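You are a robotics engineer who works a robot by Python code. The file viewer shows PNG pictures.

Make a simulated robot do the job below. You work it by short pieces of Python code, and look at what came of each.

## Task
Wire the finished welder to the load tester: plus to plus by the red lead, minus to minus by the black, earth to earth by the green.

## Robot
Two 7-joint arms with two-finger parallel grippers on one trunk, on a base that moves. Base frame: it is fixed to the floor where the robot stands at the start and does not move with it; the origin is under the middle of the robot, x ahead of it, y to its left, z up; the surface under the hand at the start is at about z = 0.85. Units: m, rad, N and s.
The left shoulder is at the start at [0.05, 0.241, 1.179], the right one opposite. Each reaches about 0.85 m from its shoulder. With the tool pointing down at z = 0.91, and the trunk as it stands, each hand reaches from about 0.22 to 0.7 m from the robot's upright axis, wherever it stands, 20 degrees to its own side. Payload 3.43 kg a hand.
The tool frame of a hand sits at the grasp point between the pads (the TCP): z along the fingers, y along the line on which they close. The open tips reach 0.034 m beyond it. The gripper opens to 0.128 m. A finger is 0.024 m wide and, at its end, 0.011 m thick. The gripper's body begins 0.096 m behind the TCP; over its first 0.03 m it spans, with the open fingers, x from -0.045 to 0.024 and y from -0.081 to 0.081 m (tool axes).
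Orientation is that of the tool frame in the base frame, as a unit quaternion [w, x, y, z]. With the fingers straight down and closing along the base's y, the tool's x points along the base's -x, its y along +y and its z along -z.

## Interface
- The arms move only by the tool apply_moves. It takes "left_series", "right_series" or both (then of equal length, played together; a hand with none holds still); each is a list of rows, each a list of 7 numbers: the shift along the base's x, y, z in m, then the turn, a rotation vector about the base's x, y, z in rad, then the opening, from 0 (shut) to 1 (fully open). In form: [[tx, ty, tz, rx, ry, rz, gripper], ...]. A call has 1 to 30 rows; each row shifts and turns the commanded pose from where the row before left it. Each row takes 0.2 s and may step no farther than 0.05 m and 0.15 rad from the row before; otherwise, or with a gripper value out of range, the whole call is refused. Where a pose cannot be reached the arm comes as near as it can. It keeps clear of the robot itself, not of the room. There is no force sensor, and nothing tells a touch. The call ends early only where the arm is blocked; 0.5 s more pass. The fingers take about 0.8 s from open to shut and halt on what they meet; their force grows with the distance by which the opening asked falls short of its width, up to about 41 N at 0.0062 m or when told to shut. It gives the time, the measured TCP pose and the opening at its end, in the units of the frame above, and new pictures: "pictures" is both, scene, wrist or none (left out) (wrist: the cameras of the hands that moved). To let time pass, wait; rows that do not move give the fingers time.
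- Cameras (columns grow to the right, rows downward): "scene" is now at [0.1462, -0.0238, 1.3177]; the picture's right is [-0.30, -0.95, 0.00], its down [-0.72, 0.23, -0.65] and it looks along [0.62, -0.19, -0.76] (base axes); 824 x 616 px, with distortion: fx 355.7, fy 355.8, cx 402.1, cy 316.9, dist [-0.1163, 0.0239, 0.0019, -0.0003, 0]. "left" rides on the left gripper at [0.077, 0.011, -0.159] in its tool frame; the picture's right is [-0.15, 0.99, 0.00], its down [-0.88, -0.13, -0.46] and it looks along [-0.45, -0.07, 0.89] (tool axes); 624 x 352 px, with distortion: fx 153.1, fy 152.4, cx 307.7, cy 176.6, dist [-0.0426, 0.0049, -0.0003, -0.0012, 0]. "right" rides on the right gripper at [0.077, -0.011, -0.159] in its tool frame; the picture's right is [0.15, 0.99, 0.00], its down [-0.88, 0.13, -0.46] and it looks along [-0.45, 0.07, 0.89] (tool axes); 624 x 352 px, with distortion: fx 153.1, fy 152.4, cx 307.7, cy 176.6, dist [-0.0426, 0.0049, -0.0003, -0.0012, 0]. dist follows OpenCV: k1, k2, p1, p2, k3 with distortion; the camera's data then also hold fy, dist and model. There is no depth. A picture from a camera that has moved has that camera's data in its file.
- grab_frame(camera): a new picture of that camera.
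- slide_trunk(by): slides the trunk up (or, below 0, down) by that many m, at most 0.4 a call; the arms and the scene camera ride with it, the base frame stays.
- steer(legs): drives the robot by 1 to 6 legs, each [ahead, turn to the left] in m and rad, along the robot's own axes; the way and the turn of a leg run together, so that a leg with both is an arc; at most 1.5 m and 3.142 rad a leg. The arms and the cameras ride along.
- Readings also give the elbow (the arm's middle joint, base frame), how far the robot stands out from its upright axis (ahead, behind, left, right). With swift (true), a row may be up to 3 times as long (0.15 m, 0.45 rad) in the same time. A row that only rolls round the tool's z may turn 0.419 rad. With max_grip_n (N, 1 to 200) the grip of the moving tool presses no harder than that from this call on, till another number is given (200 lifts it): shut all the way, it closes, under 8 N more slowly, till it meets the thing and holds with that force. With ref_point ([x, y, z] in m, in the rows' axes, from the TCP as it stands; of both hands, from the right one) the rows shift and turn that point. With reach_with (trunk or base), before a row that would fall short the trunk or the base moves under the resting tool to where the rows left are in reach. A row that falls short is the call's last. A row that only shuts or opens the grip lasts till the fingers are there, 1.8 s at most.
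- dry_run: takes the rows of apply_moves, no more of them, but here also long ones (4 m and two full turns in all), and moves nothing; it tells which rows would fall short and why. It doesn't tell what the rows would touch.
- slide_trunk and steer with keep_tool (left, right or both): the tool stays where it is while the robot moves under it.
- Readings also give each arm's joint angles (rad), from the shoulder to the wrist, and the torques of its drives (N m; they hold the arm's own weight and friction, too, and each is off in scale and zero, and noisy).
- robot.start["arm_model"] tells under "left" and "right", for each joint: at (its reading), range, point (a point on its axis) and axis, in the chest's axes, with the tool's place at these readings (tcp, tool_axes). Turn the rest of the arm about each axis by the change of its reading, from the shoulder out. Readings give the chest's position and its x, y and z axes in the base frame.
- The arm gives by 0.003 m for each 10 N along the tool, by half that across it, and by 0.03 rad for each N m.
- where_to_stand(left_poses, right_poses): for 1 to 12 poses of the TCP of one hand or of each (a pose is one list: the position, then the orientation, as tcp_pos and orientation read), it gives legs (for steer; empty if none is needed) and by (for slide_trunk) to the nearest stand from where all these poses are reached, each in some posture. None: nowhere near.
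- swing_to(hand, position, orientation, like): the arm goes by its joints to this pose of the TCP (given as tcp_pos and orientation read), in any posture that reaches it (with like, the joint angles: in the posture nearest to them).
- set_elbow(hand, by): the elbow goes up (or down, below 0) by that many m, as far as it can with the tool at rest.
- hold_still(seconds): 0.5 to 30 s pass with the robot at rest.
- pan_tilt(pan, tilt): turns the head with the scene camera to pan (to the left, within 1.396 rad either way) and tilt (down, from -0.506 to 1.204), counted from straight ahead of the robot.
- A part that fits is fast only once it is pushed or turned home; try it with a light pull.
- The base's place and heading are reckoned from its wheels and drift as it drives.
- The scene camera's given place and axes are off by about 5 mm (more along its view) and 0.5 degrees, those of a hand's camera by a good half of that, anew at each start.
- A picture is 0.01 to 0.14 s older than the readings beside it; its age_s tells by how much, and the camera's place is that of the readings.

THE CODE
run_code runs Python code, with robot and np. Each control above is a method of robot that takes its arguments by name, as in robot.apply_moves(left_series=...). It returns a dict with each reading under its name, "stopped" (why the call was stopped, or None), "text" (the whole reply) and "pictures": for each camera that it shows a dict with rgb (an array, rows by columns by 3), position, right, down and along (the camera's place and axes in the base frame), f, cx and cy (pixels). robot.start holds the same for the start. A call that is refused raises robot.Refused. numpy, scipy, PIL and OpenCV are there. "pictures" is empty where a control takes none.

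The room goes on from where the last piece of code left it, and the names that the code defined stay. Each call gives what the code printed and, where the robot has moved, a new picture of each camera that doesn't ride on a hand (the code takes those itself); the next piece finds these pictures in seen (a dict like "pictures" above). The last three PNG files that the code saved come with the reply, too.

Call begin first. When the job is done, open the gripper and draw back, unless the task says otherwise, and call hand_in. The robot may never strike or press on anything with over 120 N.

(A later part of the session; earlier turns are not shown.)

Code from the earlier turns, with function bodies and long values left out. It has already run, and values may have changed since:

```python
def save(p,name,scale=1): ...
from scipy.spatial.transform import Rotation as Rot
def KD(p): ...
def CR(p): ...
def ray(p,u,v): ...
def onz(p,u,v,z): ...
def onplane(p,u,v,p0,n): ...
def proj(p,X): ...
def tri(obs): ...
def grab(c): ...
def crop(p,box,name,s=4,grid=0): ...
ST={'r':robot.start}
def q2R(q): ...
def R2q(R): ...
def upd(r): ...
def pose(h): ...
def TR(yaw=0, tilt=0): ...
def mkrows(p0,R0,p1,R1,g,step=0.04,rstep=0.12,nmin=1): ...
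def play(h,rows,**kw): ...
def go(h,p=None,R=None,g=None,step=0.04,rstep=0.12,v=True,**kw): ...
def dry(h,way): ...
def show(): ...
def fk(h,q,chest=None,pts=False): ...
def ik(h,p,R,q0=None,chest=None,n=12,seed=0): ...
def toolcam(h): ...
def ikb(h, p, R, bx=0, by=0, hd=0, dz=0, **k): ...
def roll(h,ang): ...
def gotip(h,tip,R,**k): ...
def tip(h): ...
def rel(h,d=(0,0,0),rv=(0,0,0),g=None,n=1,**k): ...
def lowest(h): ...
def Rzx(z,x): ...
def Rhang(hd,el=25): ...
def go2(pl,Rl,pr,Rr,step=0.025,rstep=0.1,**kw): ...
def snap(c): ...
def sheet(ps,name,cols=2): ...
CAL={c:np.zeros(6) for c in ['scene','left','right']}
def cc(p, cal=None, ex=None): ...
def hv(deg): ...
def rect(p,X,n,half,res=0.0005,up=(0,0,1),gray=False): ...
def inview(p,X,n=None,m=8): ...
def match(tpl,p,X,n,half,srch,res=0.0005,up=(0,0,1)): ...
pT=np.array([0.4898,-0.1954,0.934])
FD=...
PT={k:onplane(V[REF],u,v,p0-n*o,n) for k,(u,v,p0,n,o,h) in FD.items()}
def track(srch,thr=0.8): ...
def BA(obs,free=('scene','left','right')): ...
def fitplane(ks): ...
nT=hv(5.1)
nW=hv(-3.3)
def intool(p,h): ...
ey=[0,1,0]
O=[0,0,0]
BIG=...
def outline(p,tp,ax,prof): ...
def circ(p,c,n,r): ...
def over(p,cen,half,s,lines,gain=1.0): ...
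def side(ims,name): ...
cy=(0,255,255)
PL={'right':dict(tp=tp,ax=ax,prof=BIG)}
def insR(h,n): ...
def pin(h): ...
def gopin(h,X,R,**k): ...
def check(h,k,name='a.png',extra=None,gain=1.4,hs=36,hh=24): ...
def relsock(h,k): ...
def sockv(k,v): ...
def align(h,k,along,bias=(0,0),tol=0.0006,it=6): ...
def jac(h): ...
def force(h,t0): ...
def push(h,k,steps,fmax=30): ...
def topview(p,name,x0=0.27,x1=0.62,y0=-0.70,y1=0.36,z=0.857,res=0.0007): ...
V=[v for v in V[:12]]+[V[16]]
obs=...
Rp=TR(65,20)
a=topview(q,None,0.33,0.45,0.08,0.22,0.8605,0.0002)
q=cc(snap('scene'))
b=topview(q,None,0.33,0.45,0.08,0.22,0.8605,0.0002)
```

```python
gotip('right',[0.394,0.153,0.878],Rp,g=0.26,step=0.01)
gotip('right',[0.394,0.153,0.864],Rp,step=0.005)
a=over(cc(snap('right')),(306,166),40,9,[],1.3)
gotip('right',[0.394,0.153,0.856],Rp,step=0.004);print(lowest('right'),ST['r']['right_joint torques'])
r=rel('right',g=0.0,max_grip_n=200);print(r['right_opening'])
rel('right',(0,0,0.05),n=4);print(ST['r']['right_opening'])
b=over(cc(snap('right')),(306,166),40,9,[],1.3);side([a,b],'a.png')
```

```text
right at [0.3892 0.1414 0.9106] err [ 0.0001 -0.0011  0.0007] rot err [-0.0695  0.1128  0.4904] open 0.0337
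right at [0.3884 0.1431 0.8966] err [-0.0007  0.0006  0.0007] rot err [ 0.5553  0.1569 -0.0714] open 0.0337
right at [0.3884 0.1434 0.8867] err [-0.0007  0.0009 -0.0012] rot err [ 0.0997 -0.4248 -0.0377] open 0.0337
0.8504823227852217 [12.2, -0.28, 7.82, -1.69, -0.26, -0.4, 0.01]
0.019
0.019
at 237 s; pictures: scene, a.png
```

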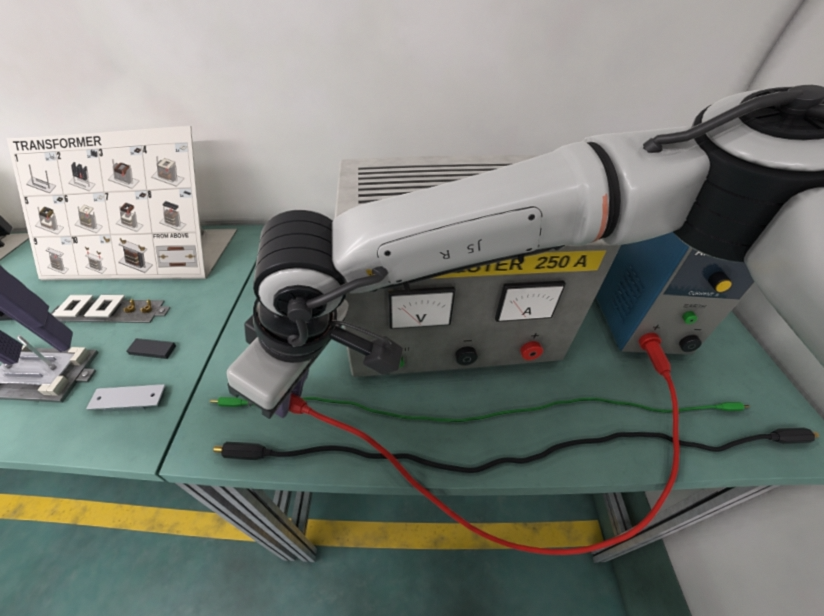

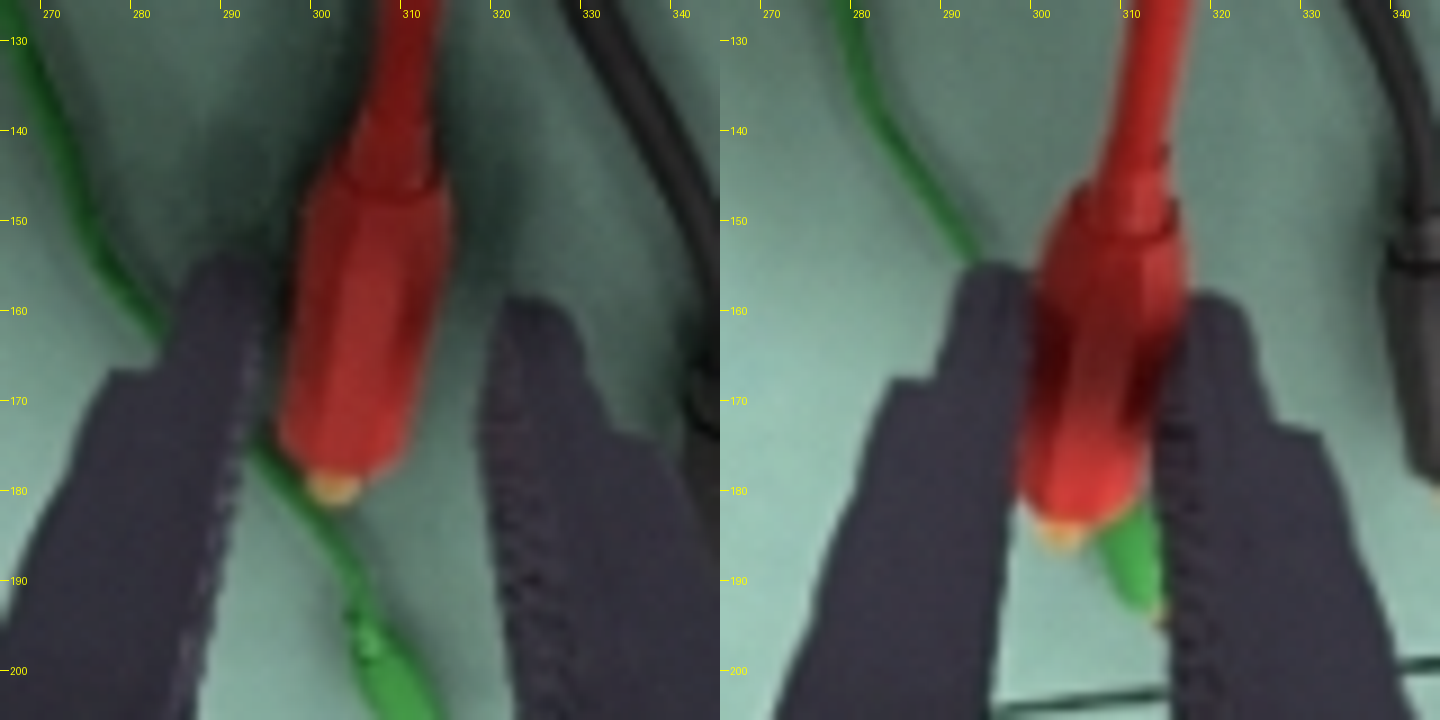

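```python
Rs=Rot.from_euler('y',18,degrees=True).as_matrix()@TR(85,20)
print(dry('right',[([0.35,0.08,1.07],Rs)]))
go('right',[0.35,0.08,1.07],Rs,step=0.02)
upd(robot.hold_still(seconds=0.5))
def showplug(h,s=8,hw=80,hh=60):
    P1=intool(snap('scene'),h);PR=intool(snap(h),h)
    u,v=proj(P1,[0,0,0.028])[0];u=int(u);v=int(v);crop(P1,(u-hw,v-hh,u+hw,v+hh),'a.png',s,10);print(P1['position']);return P1,PR
P1,PR=showplug('right',10,65,45)
```

```text
every row is in reach
right at [0.3502 0.081  1.0694] err [ 0.0002  0.001  -0.0006] rot err [-0.1142 -0.0332 -0.2897] open 0.0189
[ 0.0392  0.2546 -0.1971]
at 240 s; pictures: scene, a.png
```

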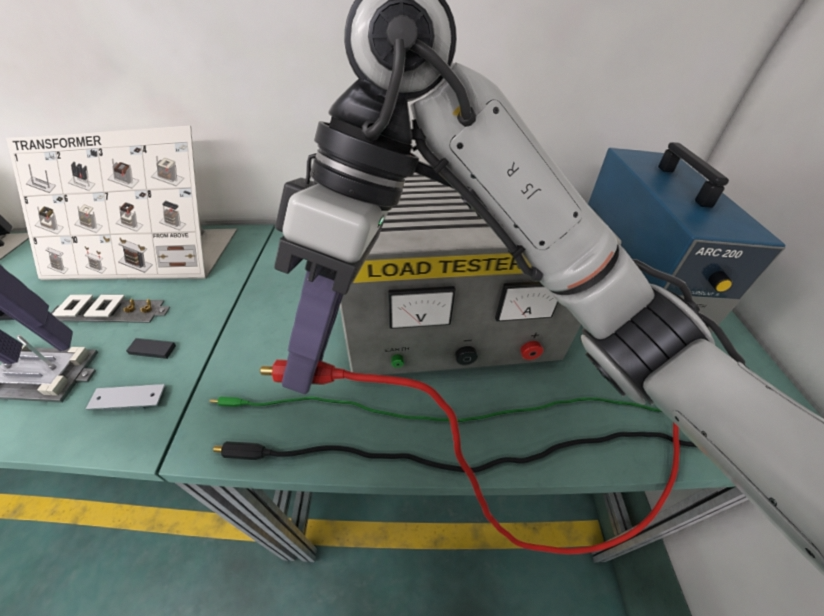

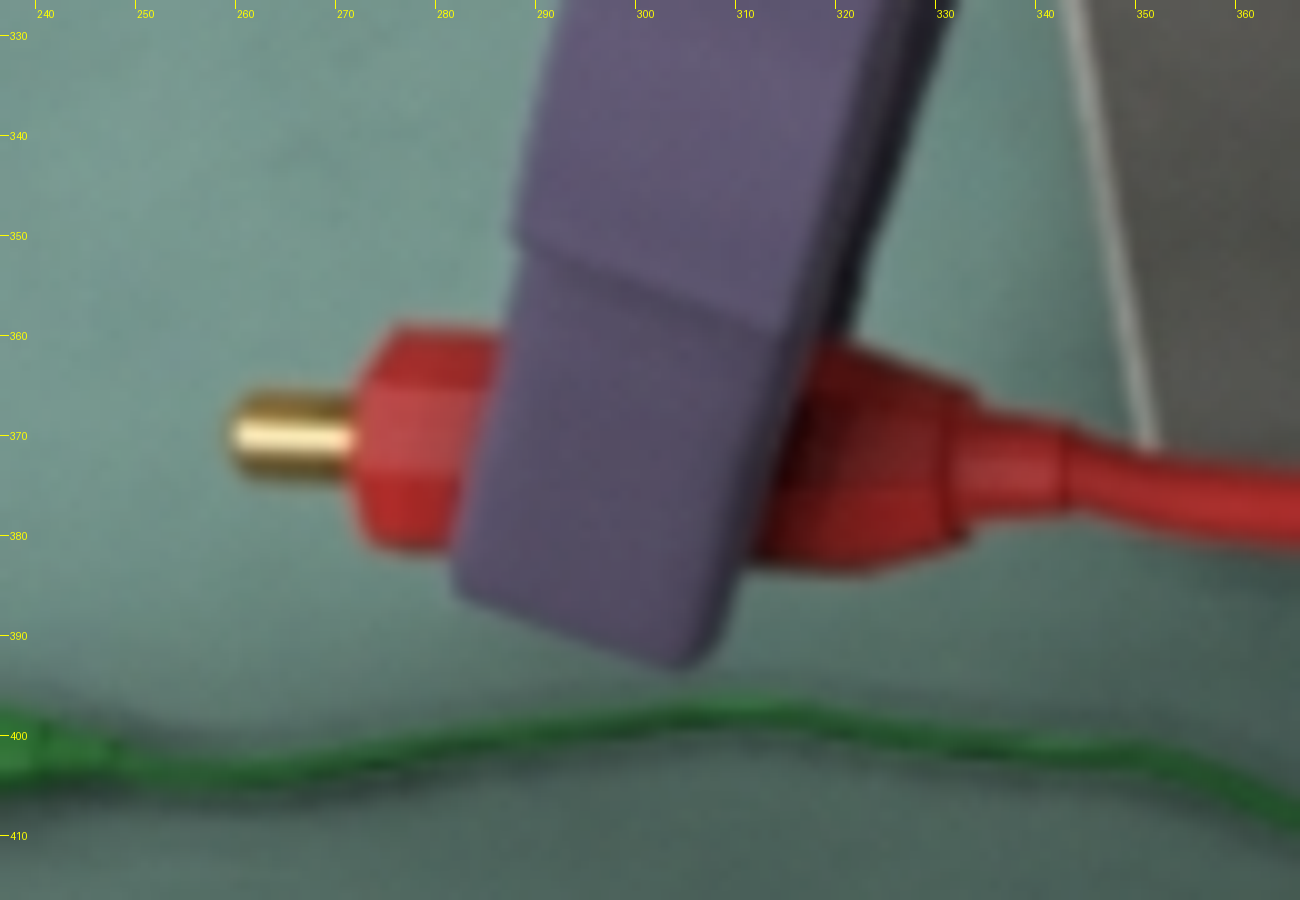

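```python
def setplug(h,tpx,nkx,prof,name='b.png'):
    tp=onplane(P1,*tpx,O,ey);nk=onplane(P1,*nkx,O,ey);ax=(tp-nk)/np.linalg.norm(tp-nk)
    print('tip',tp,'len',np.linalg.norm(tp-nk),'tilt',np.degrees(np.arctan2(ax[2],-ax[0])))
    PL[h]=dict(tp=tp,ax=ax,prof=prof)
    side([over(P1,proj(P1,tp-ax*.035)[0],60,6,[(outline(P1,tp,ax,prof),cy)]),over(PR,proj(PR,tp-ax*.035)[0],30,12,[(outline(PR,tp,ax,prof),cy)],1.4)],name)
setplug('right',(258.7,369.8),(343.5,373.3),BIG)
print('finger corners',onplane(P1,281,386,[0,.0205,0],ey),onplane(P1,306,394.5,[0,.0205,0],ey))
Ri=insR('right',nT)
go('right',[0.37,-0.06,1.03],TR(45,20),step=0.025)
gopin('right',PT['T+']-nT*0.05+[0,0,0.05],Ri,step=0.025)
gopin('right',PT['T+']-nT*0.03,Ri,step=0.015)
align('right','T+',-0.012)
upd(robot.pan_tilt(pan=-0.35,tilt=0.8))
Q=check('right','T+')
```

```text
tip [-0.0407  0.      0.0426] len 0.0823252145841143 tilt 21.568639442824427
finger corners [-0.0121  0.0205  0.0325] [0.0111 0.0205 0.0322]
right at [ 0.37   -0.0633  1.0305] err [ 0.     -0.0033  0.0005] rot err [0.0853 0.1919 0.1937] open 0.0189
right at [ 0.3713 -0.2027  0.9814] err [0.0009 0.0008 0.0004] rot err [ 0.0112  0.2312 -0.3125] open 0.0189
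right at [ 0.3913 -0.1996  0.9309] err [ 0.001   0.0021 -0.0001] rot err [-0.2037 -0.363   0.3409] open 0.0189
aligned 5 [-13.1555   1.0725  -0.7479]
pin rel. socket: along -0.0131 left 0.0011 up -0.0007 axis [ 0.9957  0.0928 -0.0014]
at 249 s; pictures: scene, b.png, a.png
```

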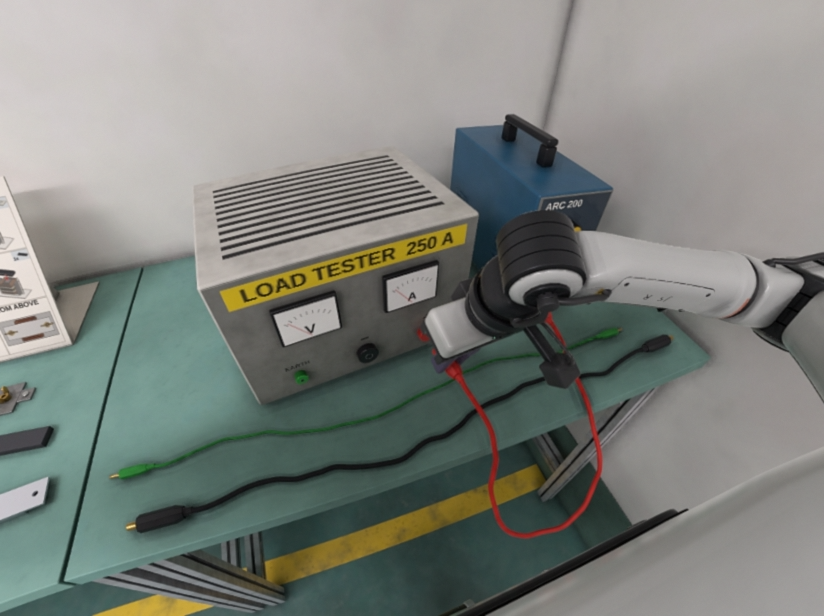

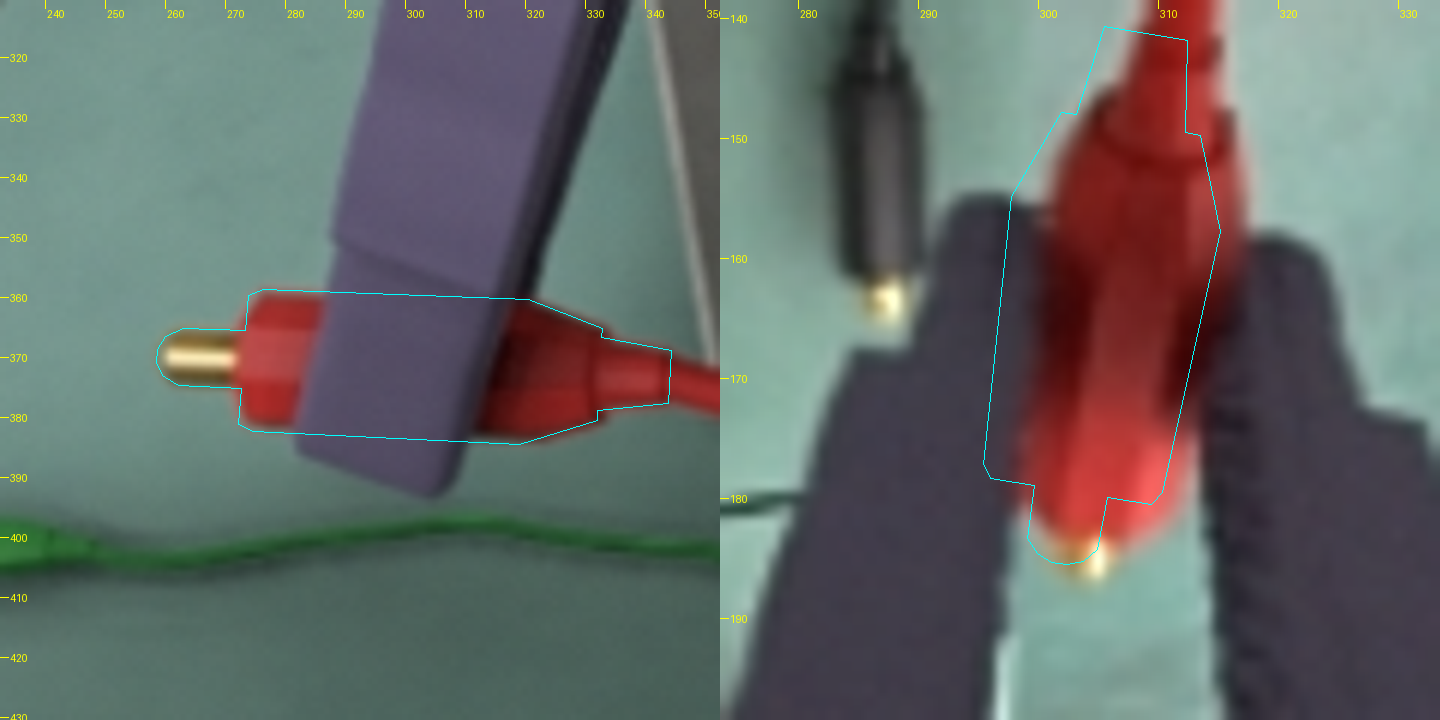

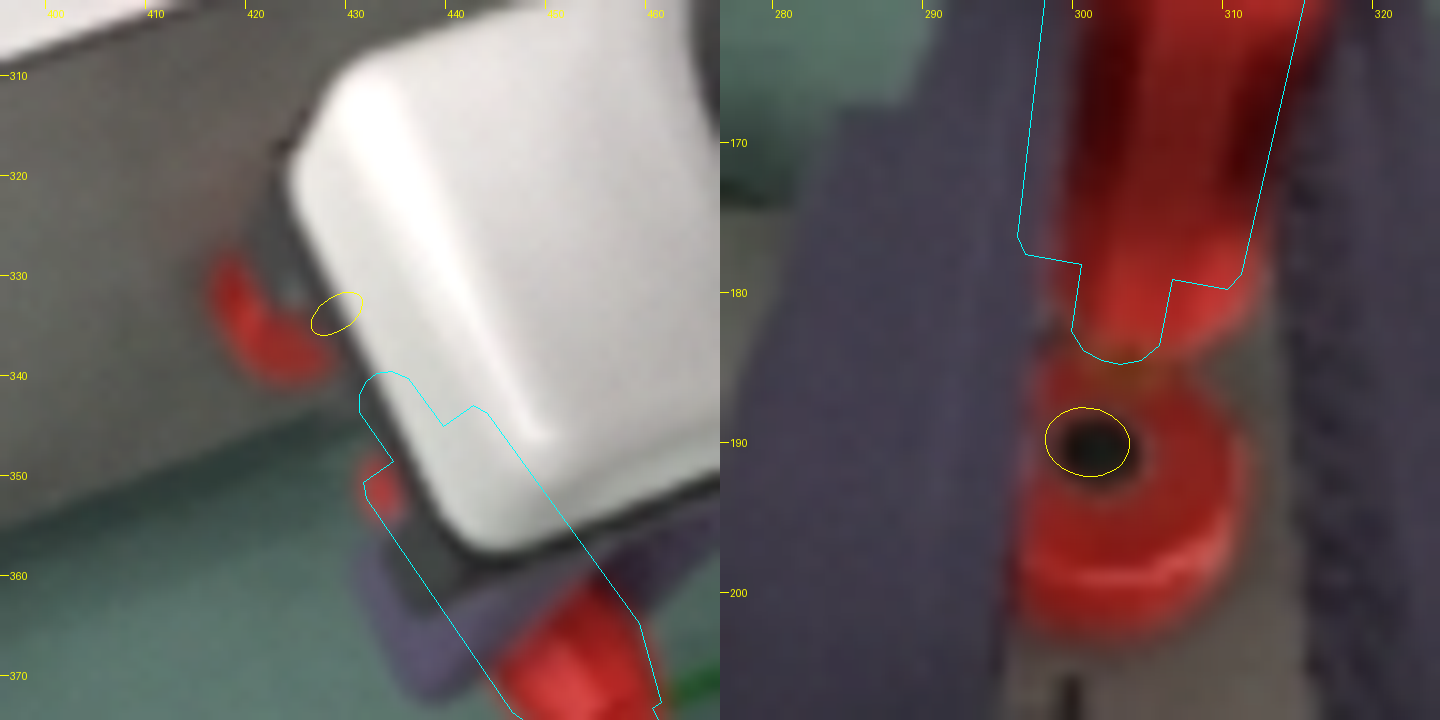

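```python
align('right','T+',-0.005,tol=0.0009,it=3)
push('right','T+',[0.003]*10,fmax=20)
Q=check('right','T+')
```

```text
aligned 1 [-4.6989  0.2878 -0.1324]
cmd -1.7 is [-1.5 -0.1 -0.5] F [0.5 1.4 1.9] open 0.0189 ax [ 0.996  0.093 -0.002]
cmd 1.3 is [ 2.4 -0.  -1. ] F [-0.9  0.4  1.4] open 0.0189 ax [ 0.996  0.093 -0.002]
cmd 4.3 is [ 4.2 -1.5 -1.7] F [1.4 0.7 1.8] open 0.0189 ax [ 0.995  0.095 -0.004]
cmd 7.3 is [ 6.3 -1.   0.6] F [2.  0.7 1.2] open 0.0189 ax [ 0.995  0.095 -0.001]
cmd 10.3 is [ 6.9 -0.7 -0.5] F [4.8 0.3 1.4] open 0.0189 ax [ 0.995  0.095 -0.004]
cmd 13.3 is [12.4 -1.2 -0.8] F [5.3 0.8 0.8] open 0.0189 ax [ 0.996  0.093 -0.004]
cmd 16.3 is [12.3 -1.5 -0.7] F [7.8 0.6 1.7] open 0.0189 ax [ 0.995  0.097 -0.008]
cmd 19.3 is [13.7 -1.2  0.1] F [11.6  2.7  0.2] open 0.0189 ax [ 0.995  0.097 -0.012]
cmd 22.3 is [14.2 -0.3  1. ] F [16.   4.1 -2.1] open 0.0189 ax [ 0.995  0.096 -0.014]
cmd 25.3 is [18.5 -0.4 -0.5] F [14.   2.3 -0.3] open 0.0189 ax [ 0.996  0.09  -0.012]
pin rel. socket: along 0.0185 left -0.0004 up -0.0005 axis [ 0.9959  0.0902 -0.0117]
at 255 s; pictures: scene, a.png
```

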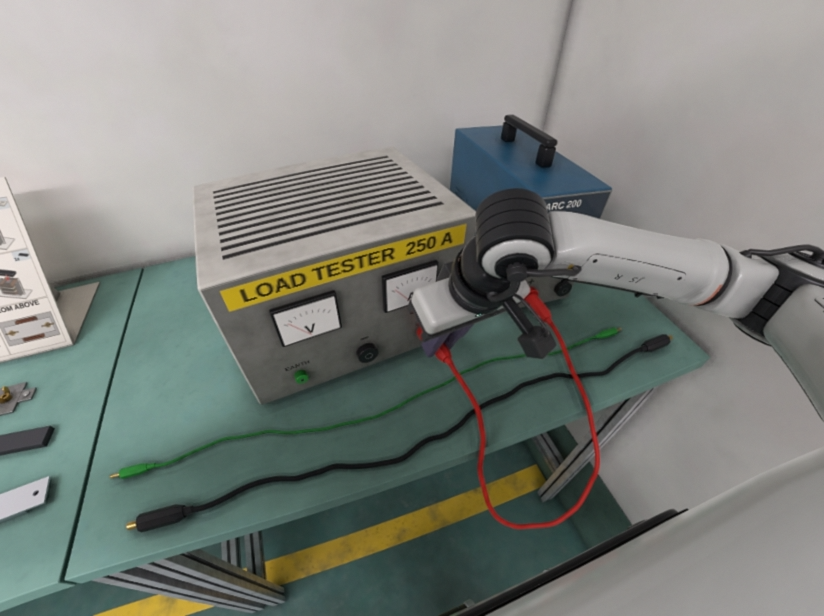

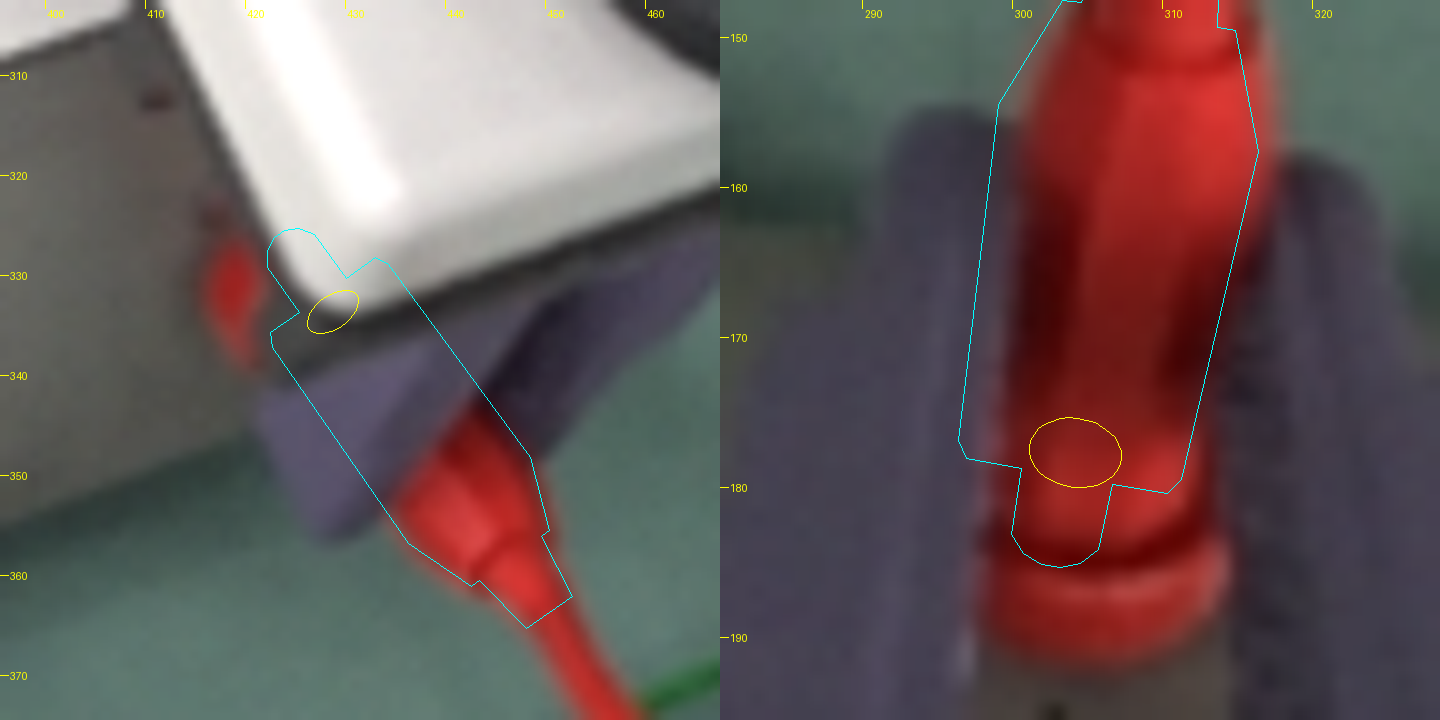

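```python
push('right','T+',[0.003],fmax=20)
print('pull');push('right','T+',[-0.005,-0.005,-0.004],fmax=28)
print('back');push('right','T+',[0.005,0.004],fmax=28)
rel('right',g=0.33);print(ST['r']['right_opening'])
p,R=pose('right');rel('right',-R[:,2]*0.07,n=4)
go('right',[0.37,-0.34,1.05],TR(-20,22),step=0.025)
upd(robot.pan_tilt(pan=-0.35,tilt=0.8))
S8=cc(snap('scene'));R4=cc(snap('right'))
X=PT['T+']+nT*0.0165
side([over(S8,proj(S8,X-nT*0.03)[0],40,9,[(outline(S8,X,nT,BIG),cy)]),over(R4,proj(R4,X-nT*0.03)[0],36,10,[(outline(R4,X,nT,BIG),cy)],1.3)],'a.png')
```

```text
cmd 21.5 is [18.5 -0.1 -0.6] F [5.  1.7 0.7] open 0.0189 ax [ 0.996  0.092 -0.016]
pull
cmd 13.5 is [18.5 -0.  -0.6] F [-7.  -2.3  0.6] open 0.0189 ax [ 0.995  0.096 -0.014]
cmd 8.5 is [18.5 -0.2 -0.5] F [-17.5  -3.5   2.5] open 0.0189 ax [ 0.995  0.095 -0.004]
cmd 4.5 is [18.1 -0.8  0.7] F [-23.6  -6.7   3. ] open 0.0189 ax [0.995 0.095 0.005]
back
cmd 23.1 is [18.1 -0.8  0.5] F [ 9.8  3.6 -3. ] open 0.0189 ax [ 0.995  0.095 -0.006]
cmd 27.1 is [18.5 -0.2  0.3] F [18.   4.4 -2.8] open 0.0189 ax [ 0.995  0.097 -0.01 ]
0.0422
right at [ 0.3685 -0.3396  1.0501] err [-0.0015  0.0004  0.0001] rot err [-0.1083 -0.1213 -0.0886] open 0.0422
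at 263 s; pictures: scene, a.png
```

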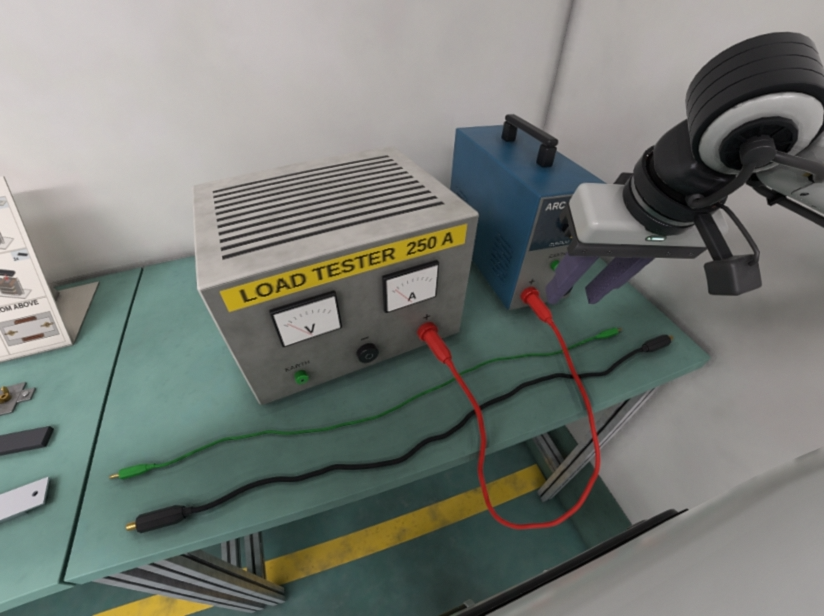

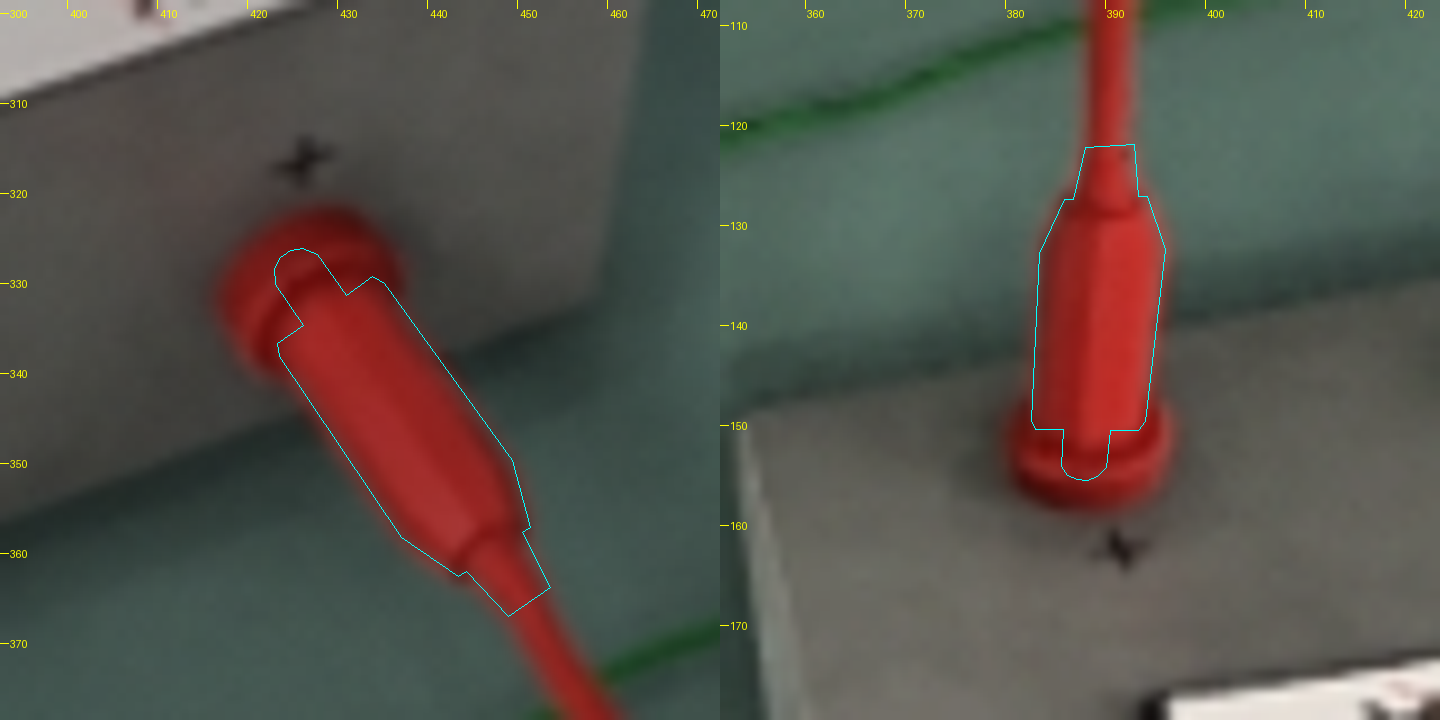

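```python
def mount(h):
    # noise-free camera in the tool frame
    s=1 if h=='left' else -1
    ps=[v for v in V if v['cam']==h]
    P=np.mean([v['tool'][1].T@(v['position']-v['tool'][0]) for v in ps],0)
    R=Rot.from_matrix([v['tool'][1].T@CR(v) for v in ps]).mean().as_matrix()
    return P,R
MT={h:mount(h) for h in ['left','right']};print(MT)
def handcam(h):
    p=snap(h);P,R=MT[h]
    return cc(dict(p,position=P,right=R[:,0],down=R[:,1],along=R[:,2]))
Rp=TR(-90,20)
print(dry('right',[([0.36,-0.5,1.0],TR(-90,20)),([0.35,-0.585,0.888],Rp),([0.36,-0.55,0.96],Rp),([0.39,-0.48,0.96],TR(-40,20)),([0.40,-0.465,0.93],TR(-3,20)),([0.46,-0.47,0.925],TR(-3,20))]))
upd(robot.pan_tilt(pan=-0.7,tilt=0.72))
go('right',[0.36,-0.5,1.02],TR(-90,20),g=0.3,step=0.03)
gotip('right',[0.35,-0.585,0.91],Rp,step=0.02)
q=cc(snap('right'));a=topview(q,None,0.30,0.43,-0.66,-0.52,0.8605,0.0002)
q=cc(snap('scene'));b=topview(q,None,0.30,0.43,-0.66,-0.52,0.8605,0.0002)
side([a,b],'a.png');show()
```

```text
{'left': (array([ 0.0774,  0.0114, -0.1594]), array([[-0.1468, -0.8809, -0.45  ],
       [ 0.9892, -0.1304, -0.0675],
       [ 0.0008, -0.4551,  0.8905]])), 'right': (array([ 0.077 , -0.0121, -0.1593]), array([[ 0.147 , -0.8806, -0.4505],
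       [ 0.9891,  0.131 ,  0.0668],
       [ 0.0002, -0.4554,  0.8903]]))}
every row is in reach
right at [ 0.3629 -0.5008  1.0203] err [ 0.0029 -0.0008  0.0003] rot err [ 0.0497  0.1972 -0.2816] open 0.0381
right at [ 0.3482 -0.5719  0.9411] err [-0.0018  0.0015 -0.0008] rot err [-0.1098  0.0657 -0.0938] open 0.0381
stopped None
time 268.6
left_tcp_pos [0.3599, 0.3795, 1.0834]
left_orientation [0.088, -0.174, 0.981, 0.017]
left_opening 0.0414
left_joint angles [1.984, 1.438, -1.531, 2.147, -1.435, 1.833, -2.073]
left_joint torques [5.18, -2.42, 3.77, -1.44, -0.16, -0.03, 0.06]
left_elbow [0.107, 0.545, 1.2077]
right_tcp_pos [0.3482, -0.5719, 0.9411]
right_orientation [0.123, 0.697, 0.696, -0.124]
right_opening 0.0381
right_joint angles [0.99, 1.616, -1.073, 1.881, -1.909, 1.581, -1.29]
right_joint torques [5.71, 6.35, 7.79, -0.29, -0.35, 0.0, 0.02]
right_elbow [0.0549, -0.55, 1.188]
right joints allow a turn about the tool's z of [4.189, -1.571]
trunk travel left (down, up) [-0.354, 0.047]
robot x, y, heading [-0.0002, 0.0037, 0.003]
stands out [0.416, 0.28, 0.608, 0.607]
chest position [-0.0027, -0.0004, 1.1837]
head pan, tilt [-0.698, 0.721]
at 269 s; pictures: scene, a.png
```

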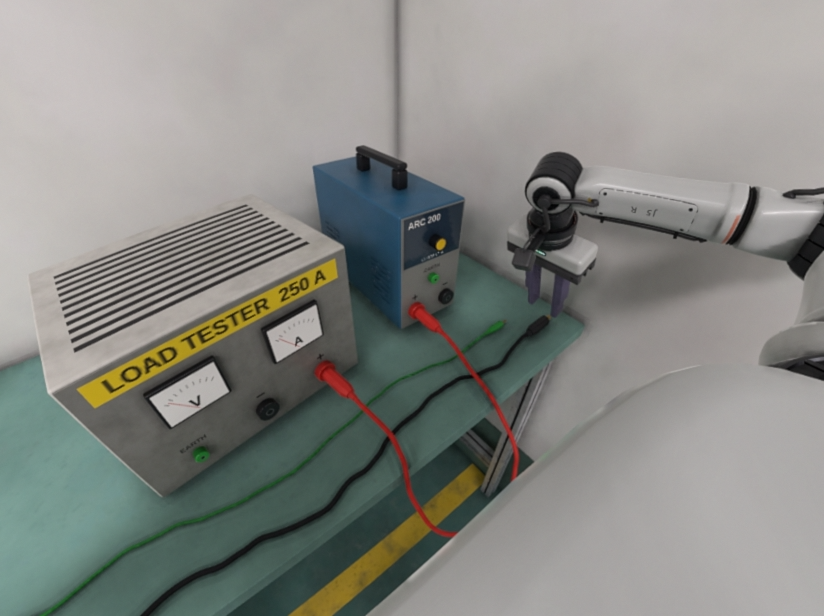

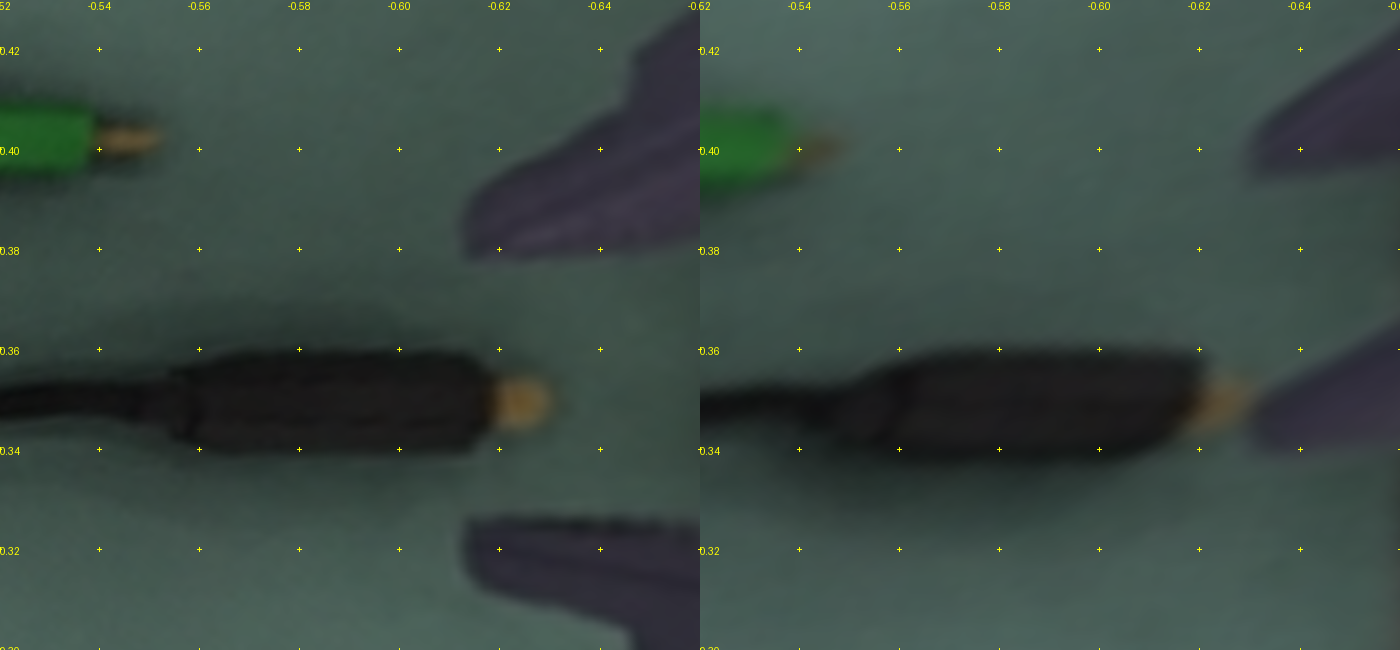

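```python
Rp=TR(-90,22)
gotip('right',[0.3495,-0.589,0.878],Rp,step=0.01)
gotip('right',[0.3495,-0.589,0.864],Rp,step=0.005)
a=over(cc(snap('right')),(306,166),40,9,[],1.8)
gotip('right',[0.3495,-0.589,0.8565],Rp,step=0.004);print(lowest('right'),ST['r']['right_joint torques'])
r=rel('right',g=0.0,max_grip_n=200);print(r['right_opening'])
gp=pose('right')
rel('right',(0,0.01,0.04),n=4);print(ST['r']['right_opening'])
b=over(cc(snap('right')),(306,166),40,9,[],1.8);side([a,b],'a.png')
print(gp[1].T@(np.array([0.3495,-0.630,0.860])-gp[0]))
```

```text
right at [ 0.3495 -0.5774  0.9116] err [ 0.     -0.0011  0.0021] rot err [-0.2701 -0.3515  0.3161] open 0.0381
right at [ 0.35   -0.5767  0.8943] err [ 0.0005 -0.0004 -0.0012] rot err [-0.0005  0.0464  0.2385] open 0.0381
right at [ 0.3478 -0.5765  0.8867] err [-0.0017 -0.0002 -0.0013] rot err [-0.0005  0.1126 -0.2694] open 0.0381
0.8506214872986874 [6.05, 6.43, 7.62, -0.43, -0.37, 0.08, 0.0]
0.0191
0.0191
[-0.0396  0.002   0.0447]
at 274 s; pictures: scene, a.png
```

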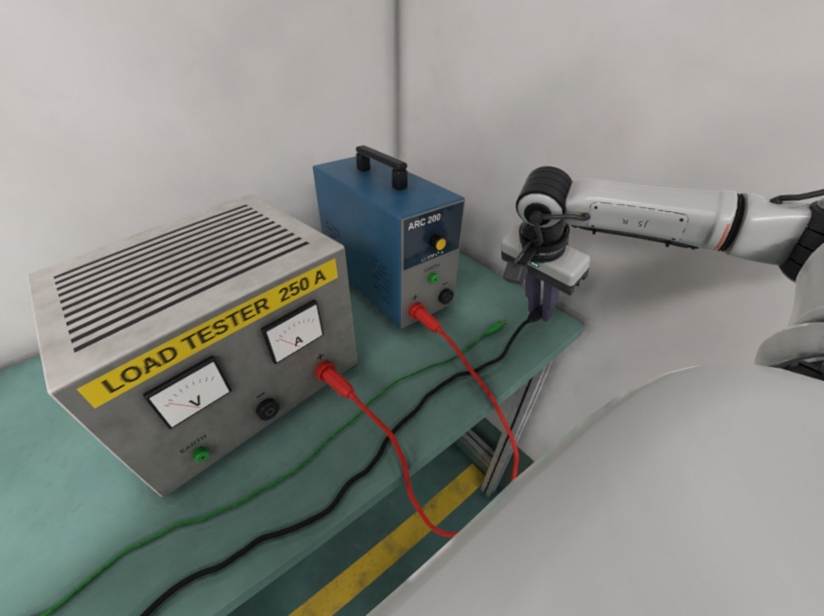

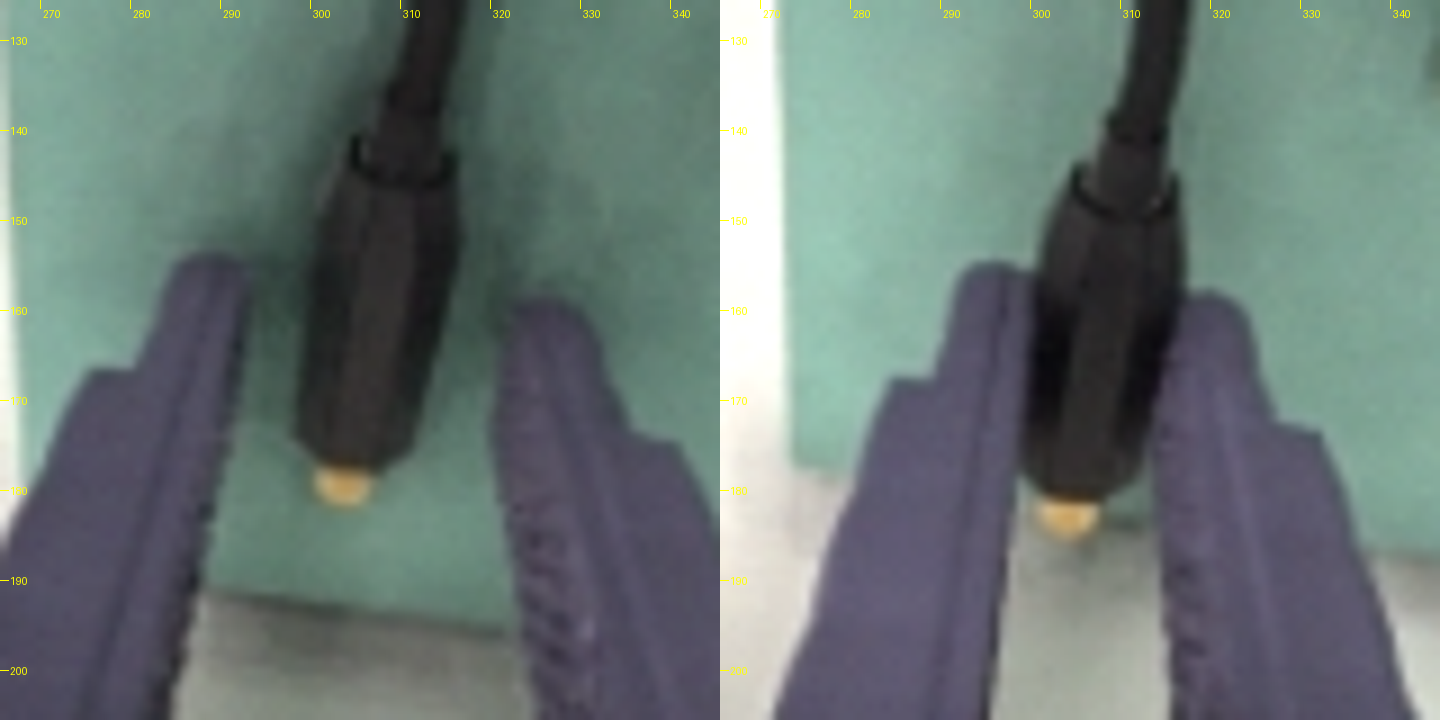

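```python
t=np.radians(22);PL['right']=dict(tp=np.array([-0.0396,0,0.0447]),ax=np.array([-np.cos(t),0,np.sin(t)]),prof=BIG)
Ri=insR('right',nW)
gotip('right',[0.39,-0.555,0.92],TR(-55,22),step=0.015,rstep=0.08)
gotip('right',[0.41,-0.50,0.915],TR(-15,22),step=0.015,rstep=0.08)
gopin('right',PT['W-']-nW*0.03,Ri,step=0.015,rstep=0.08)
align('right','W-',-0.012,tol=0.0009,it=3)
upd(robot.pan_tilt(pan=-0.45,tilt=0.78))
Q=check('right','W-',gain=1.8)
```

```text
right at [ 0.3836 -0.5457  0.9513] err [ 0.0009 -0.0011 -0.0002] rot err [ 0.2401 -0.0863 -0.0202] open 0.0191
right at [ 0.3996 -0.4956  0.9477] err [0.0019 0.0011 0.0012] rot err [-0.3026  0.0548 -0.2797] open 0.0191
right at [ 0.4035 -0.4665  0.9288] err [-0.0017 -0.0008  0.0013] rot err [ 0.0924 -0.1504  0.3999] open 0.0191
aligned 2 [-11.9594  -0.4486  -0.6069]
pin rel. socket: along -0.0117 left -0.0004 up -0.0002 axis [ 0.9986 -0.0526  0.0025]
at 282 s; pictures: scene, a.png
```

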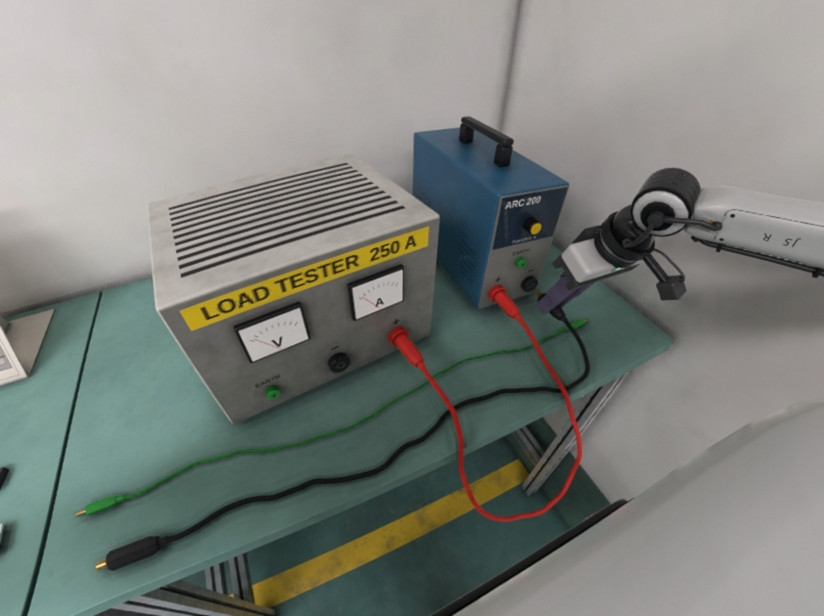

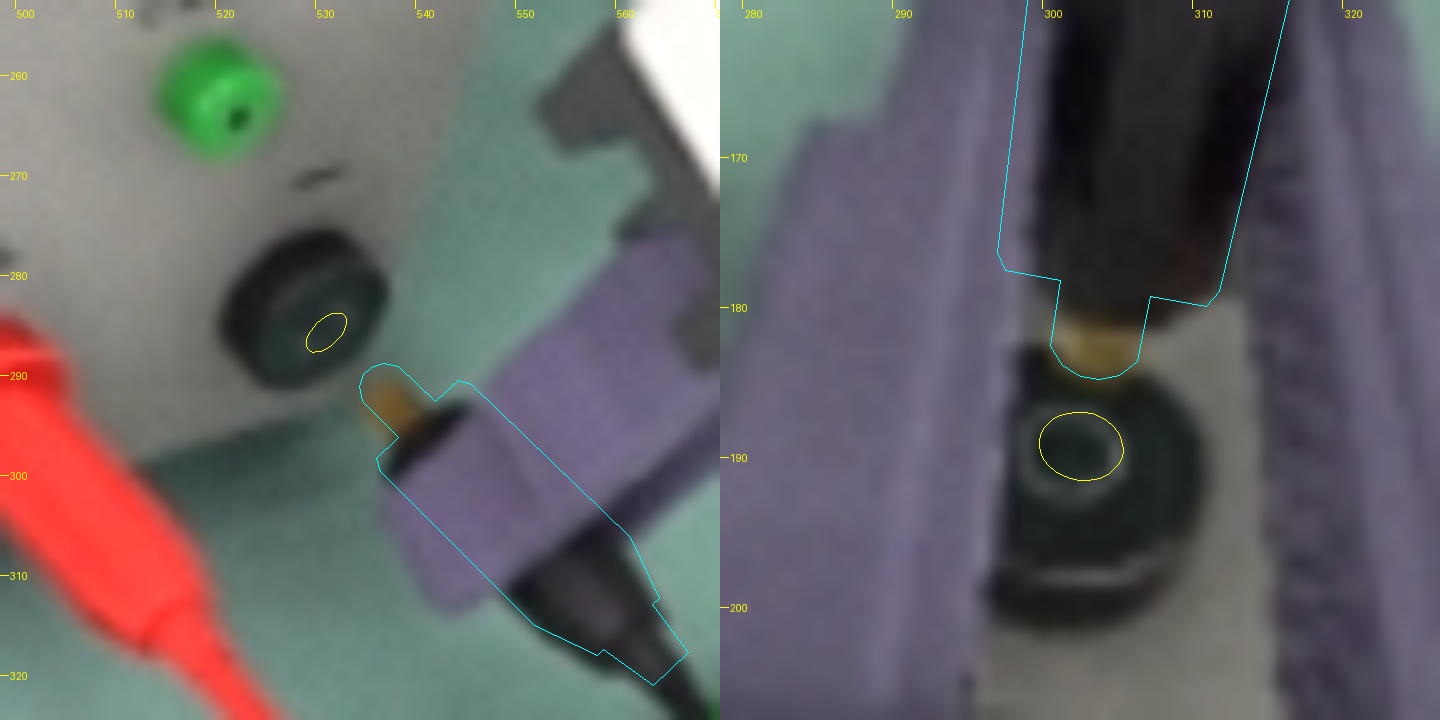

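```python
align('right','W-',-0.005,bias=(-0.0004,0.0014),tol=0.0008,it=3)
push('right','W-',[0.003]*11,fmax=21)
Q=check('right','W-',gain=1.8)
```

```text
aligned 2 [-5.6613 -0.115   1.7004]
cmd -2.7 is [-1.3 -0.6  1.2] F [ 0.2  0.5 -0.1] open 0.0191 ax [ 0.999 -0.053 -0.001]
cmd 0.3 is [0.6 0.2 2.8] F [-0.   0.3 -1.4] open 0.0191 ax [ 0.999 -0.053  0.001]
cmd 3.3 is [ 2.9 -0.6  2.1] F [ 1.2  0.8 -0.7] open 0.0191 ax [ 0.999 -0.055  0.001]
cmd 6.3 is [6.  0.4 1.4] F [1.5 0.6 0.7] open 0.0191 ax [ 0.999 -0.05  -0.001]
cmd 9.3 is [ 7.1 -0.7 -0.4] F [4.5 0.5 2.2] open 0.0191 ax [ 0.999 -0.053 -0.01 ]
cmd 12.3 is [10.5 -1.6 -0.2] F [6.  0.8 2.1] open 0.0191 ax [ 0.998 -0.054 -0.014]
cmd 15.3 is [13.4 -0.2 -0. ] F [5.5 1.7 2.9] open 0.0191 ax [ 0.998 -0.055 -0.012]
cmd 18.3 is [14.2 -0.4  0.9] F [8.4 1.5 2.5] open 0.0191 ax [ 0.998 -0.056 -0.014]
cmd 21.3 is [16.7 -1.   0.4] F [11.1  1.1  2.2] open 0.0191 ax [ 0.998 -0.056 -0.018]
cmd 24.3 is [15.7 -1.8  0.2] F [14.9  0.9  0.4] open 0.0191 ax [ 0.998 -0.057 -0.02 ]
cmd 27.3 is [22.5 -0.1  0.2] F [14.2  0.1 -0.2] open 0.0191 ax [ 0.998 -0.054 -0.018]
pin rel. socket: along 0.0225 left -0.0001 up 0.0002 axis [ 0.9984 -0.0545 -0.0179]
at 288 s; pictures: scene, a.png
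```

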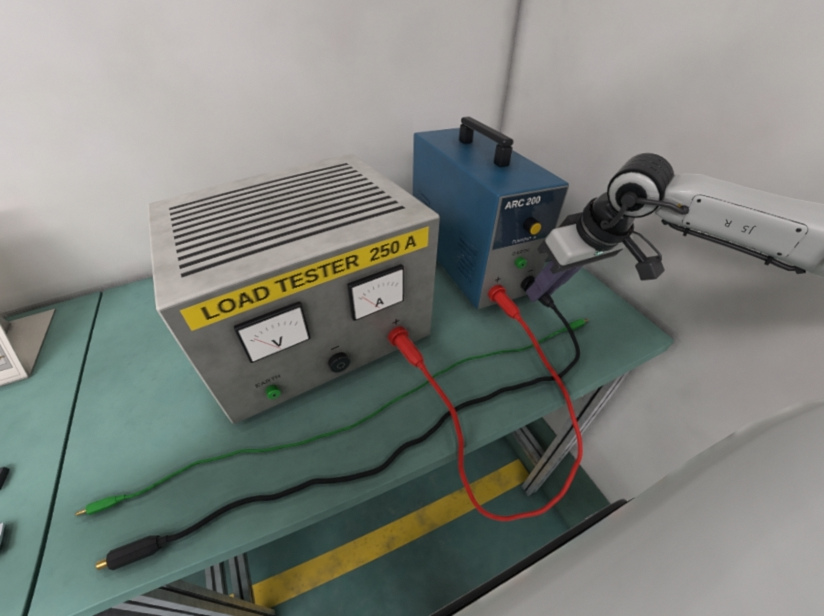

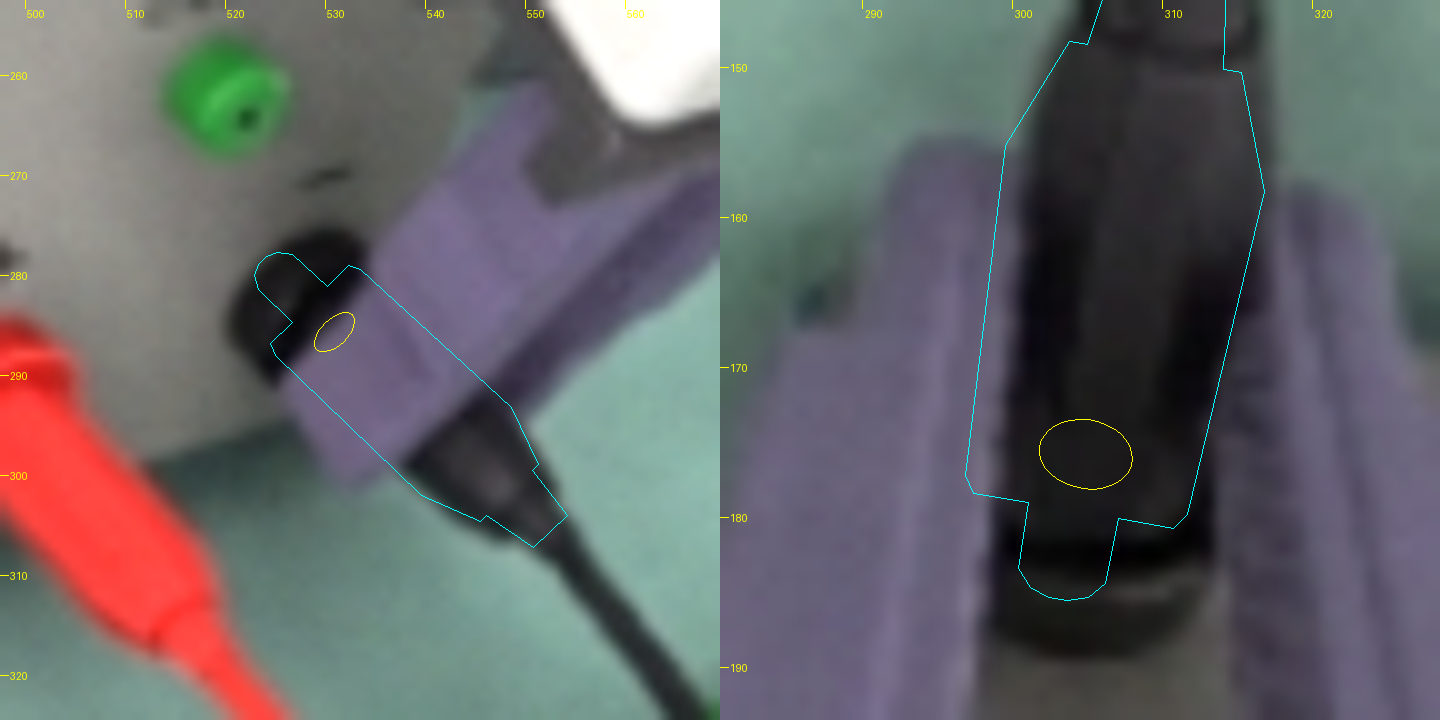

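```python
push('right','W-',[0.003],fmax=20)
print('pull');push('right','W-',[-0.005,-0.005,-0.004],fmax=28)
print('back');push('right','W-',[0.005,0.004],fmax=28)
rel('right',g=0.3);print(ST['r']['right_opening'])
p,R=pose('right');rel('right',-R[:,2]*0.07,n=4)
go('right',[0.36,-0.53,1.03],TR(-10,22),step=0.025)
upd(robot.pan_tilt(pan=-0.2,tilt=0.8))
S8=cc(snap('scene'));R4=cc(snap('right'))
X=PT['W-']+nW*0.0165
side([over(S8,proj(S8,X-nW*0.03)[0],40,9,[(outline(S8,X,nW,BIG),cy)],1.5),over(R4,proj(R4,X-nW*0.03)[0],36,10,[(outline(R4,X,nW,BIG),cy)],1.8)],'a.png')
topview(S8,'b.png',x0=0.2)
```

```text
cmd 25.5 is [22.7 -0.3  0.2] F [ 7.7 -0.4 -0.8] open 0.0191 ax [ 0.998 -0.057 -0.02 ]
pull
cmd 17.7 is [22.5 -0.1  0.1] F [-12.    0.8   2.2] open 0.0191 ax [ 0.998 -0.056 -0.018]
cmd 12.7 is [22.7 -0.2  0.6] F [-23.7   3.2   7.1] open 0.0191 ax [ 0.998 -0.057 -0.001]
cmd 8.7 is [20.8 -1.4 -0.1] F [-29.2   2.6   5. ] open 0.0191 ax [ 0.998 -0.057  0.005]
force stop
back
cmd 25.8 is [20.8 -1.3 -0.1] F [ 7.7 -0.2  1.2] open 0.0191 ax [ 0.999 -0.054 -0.004]
cmd 29.8 is [20.3 -1.4 -0.5] F [16.8 -2.1 -1.9] open 0.0191 ax [ 0.998 -0.056 -0.014]
0.0381
right at [ 0.3589 -0.5287  1.0297] err [-0.0011  0.0013 -0.0003] rot err [-0.2397 -0.0802  0.3713] open 0.0381
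at 296 s; pictures: scene, a.png, b.png
```

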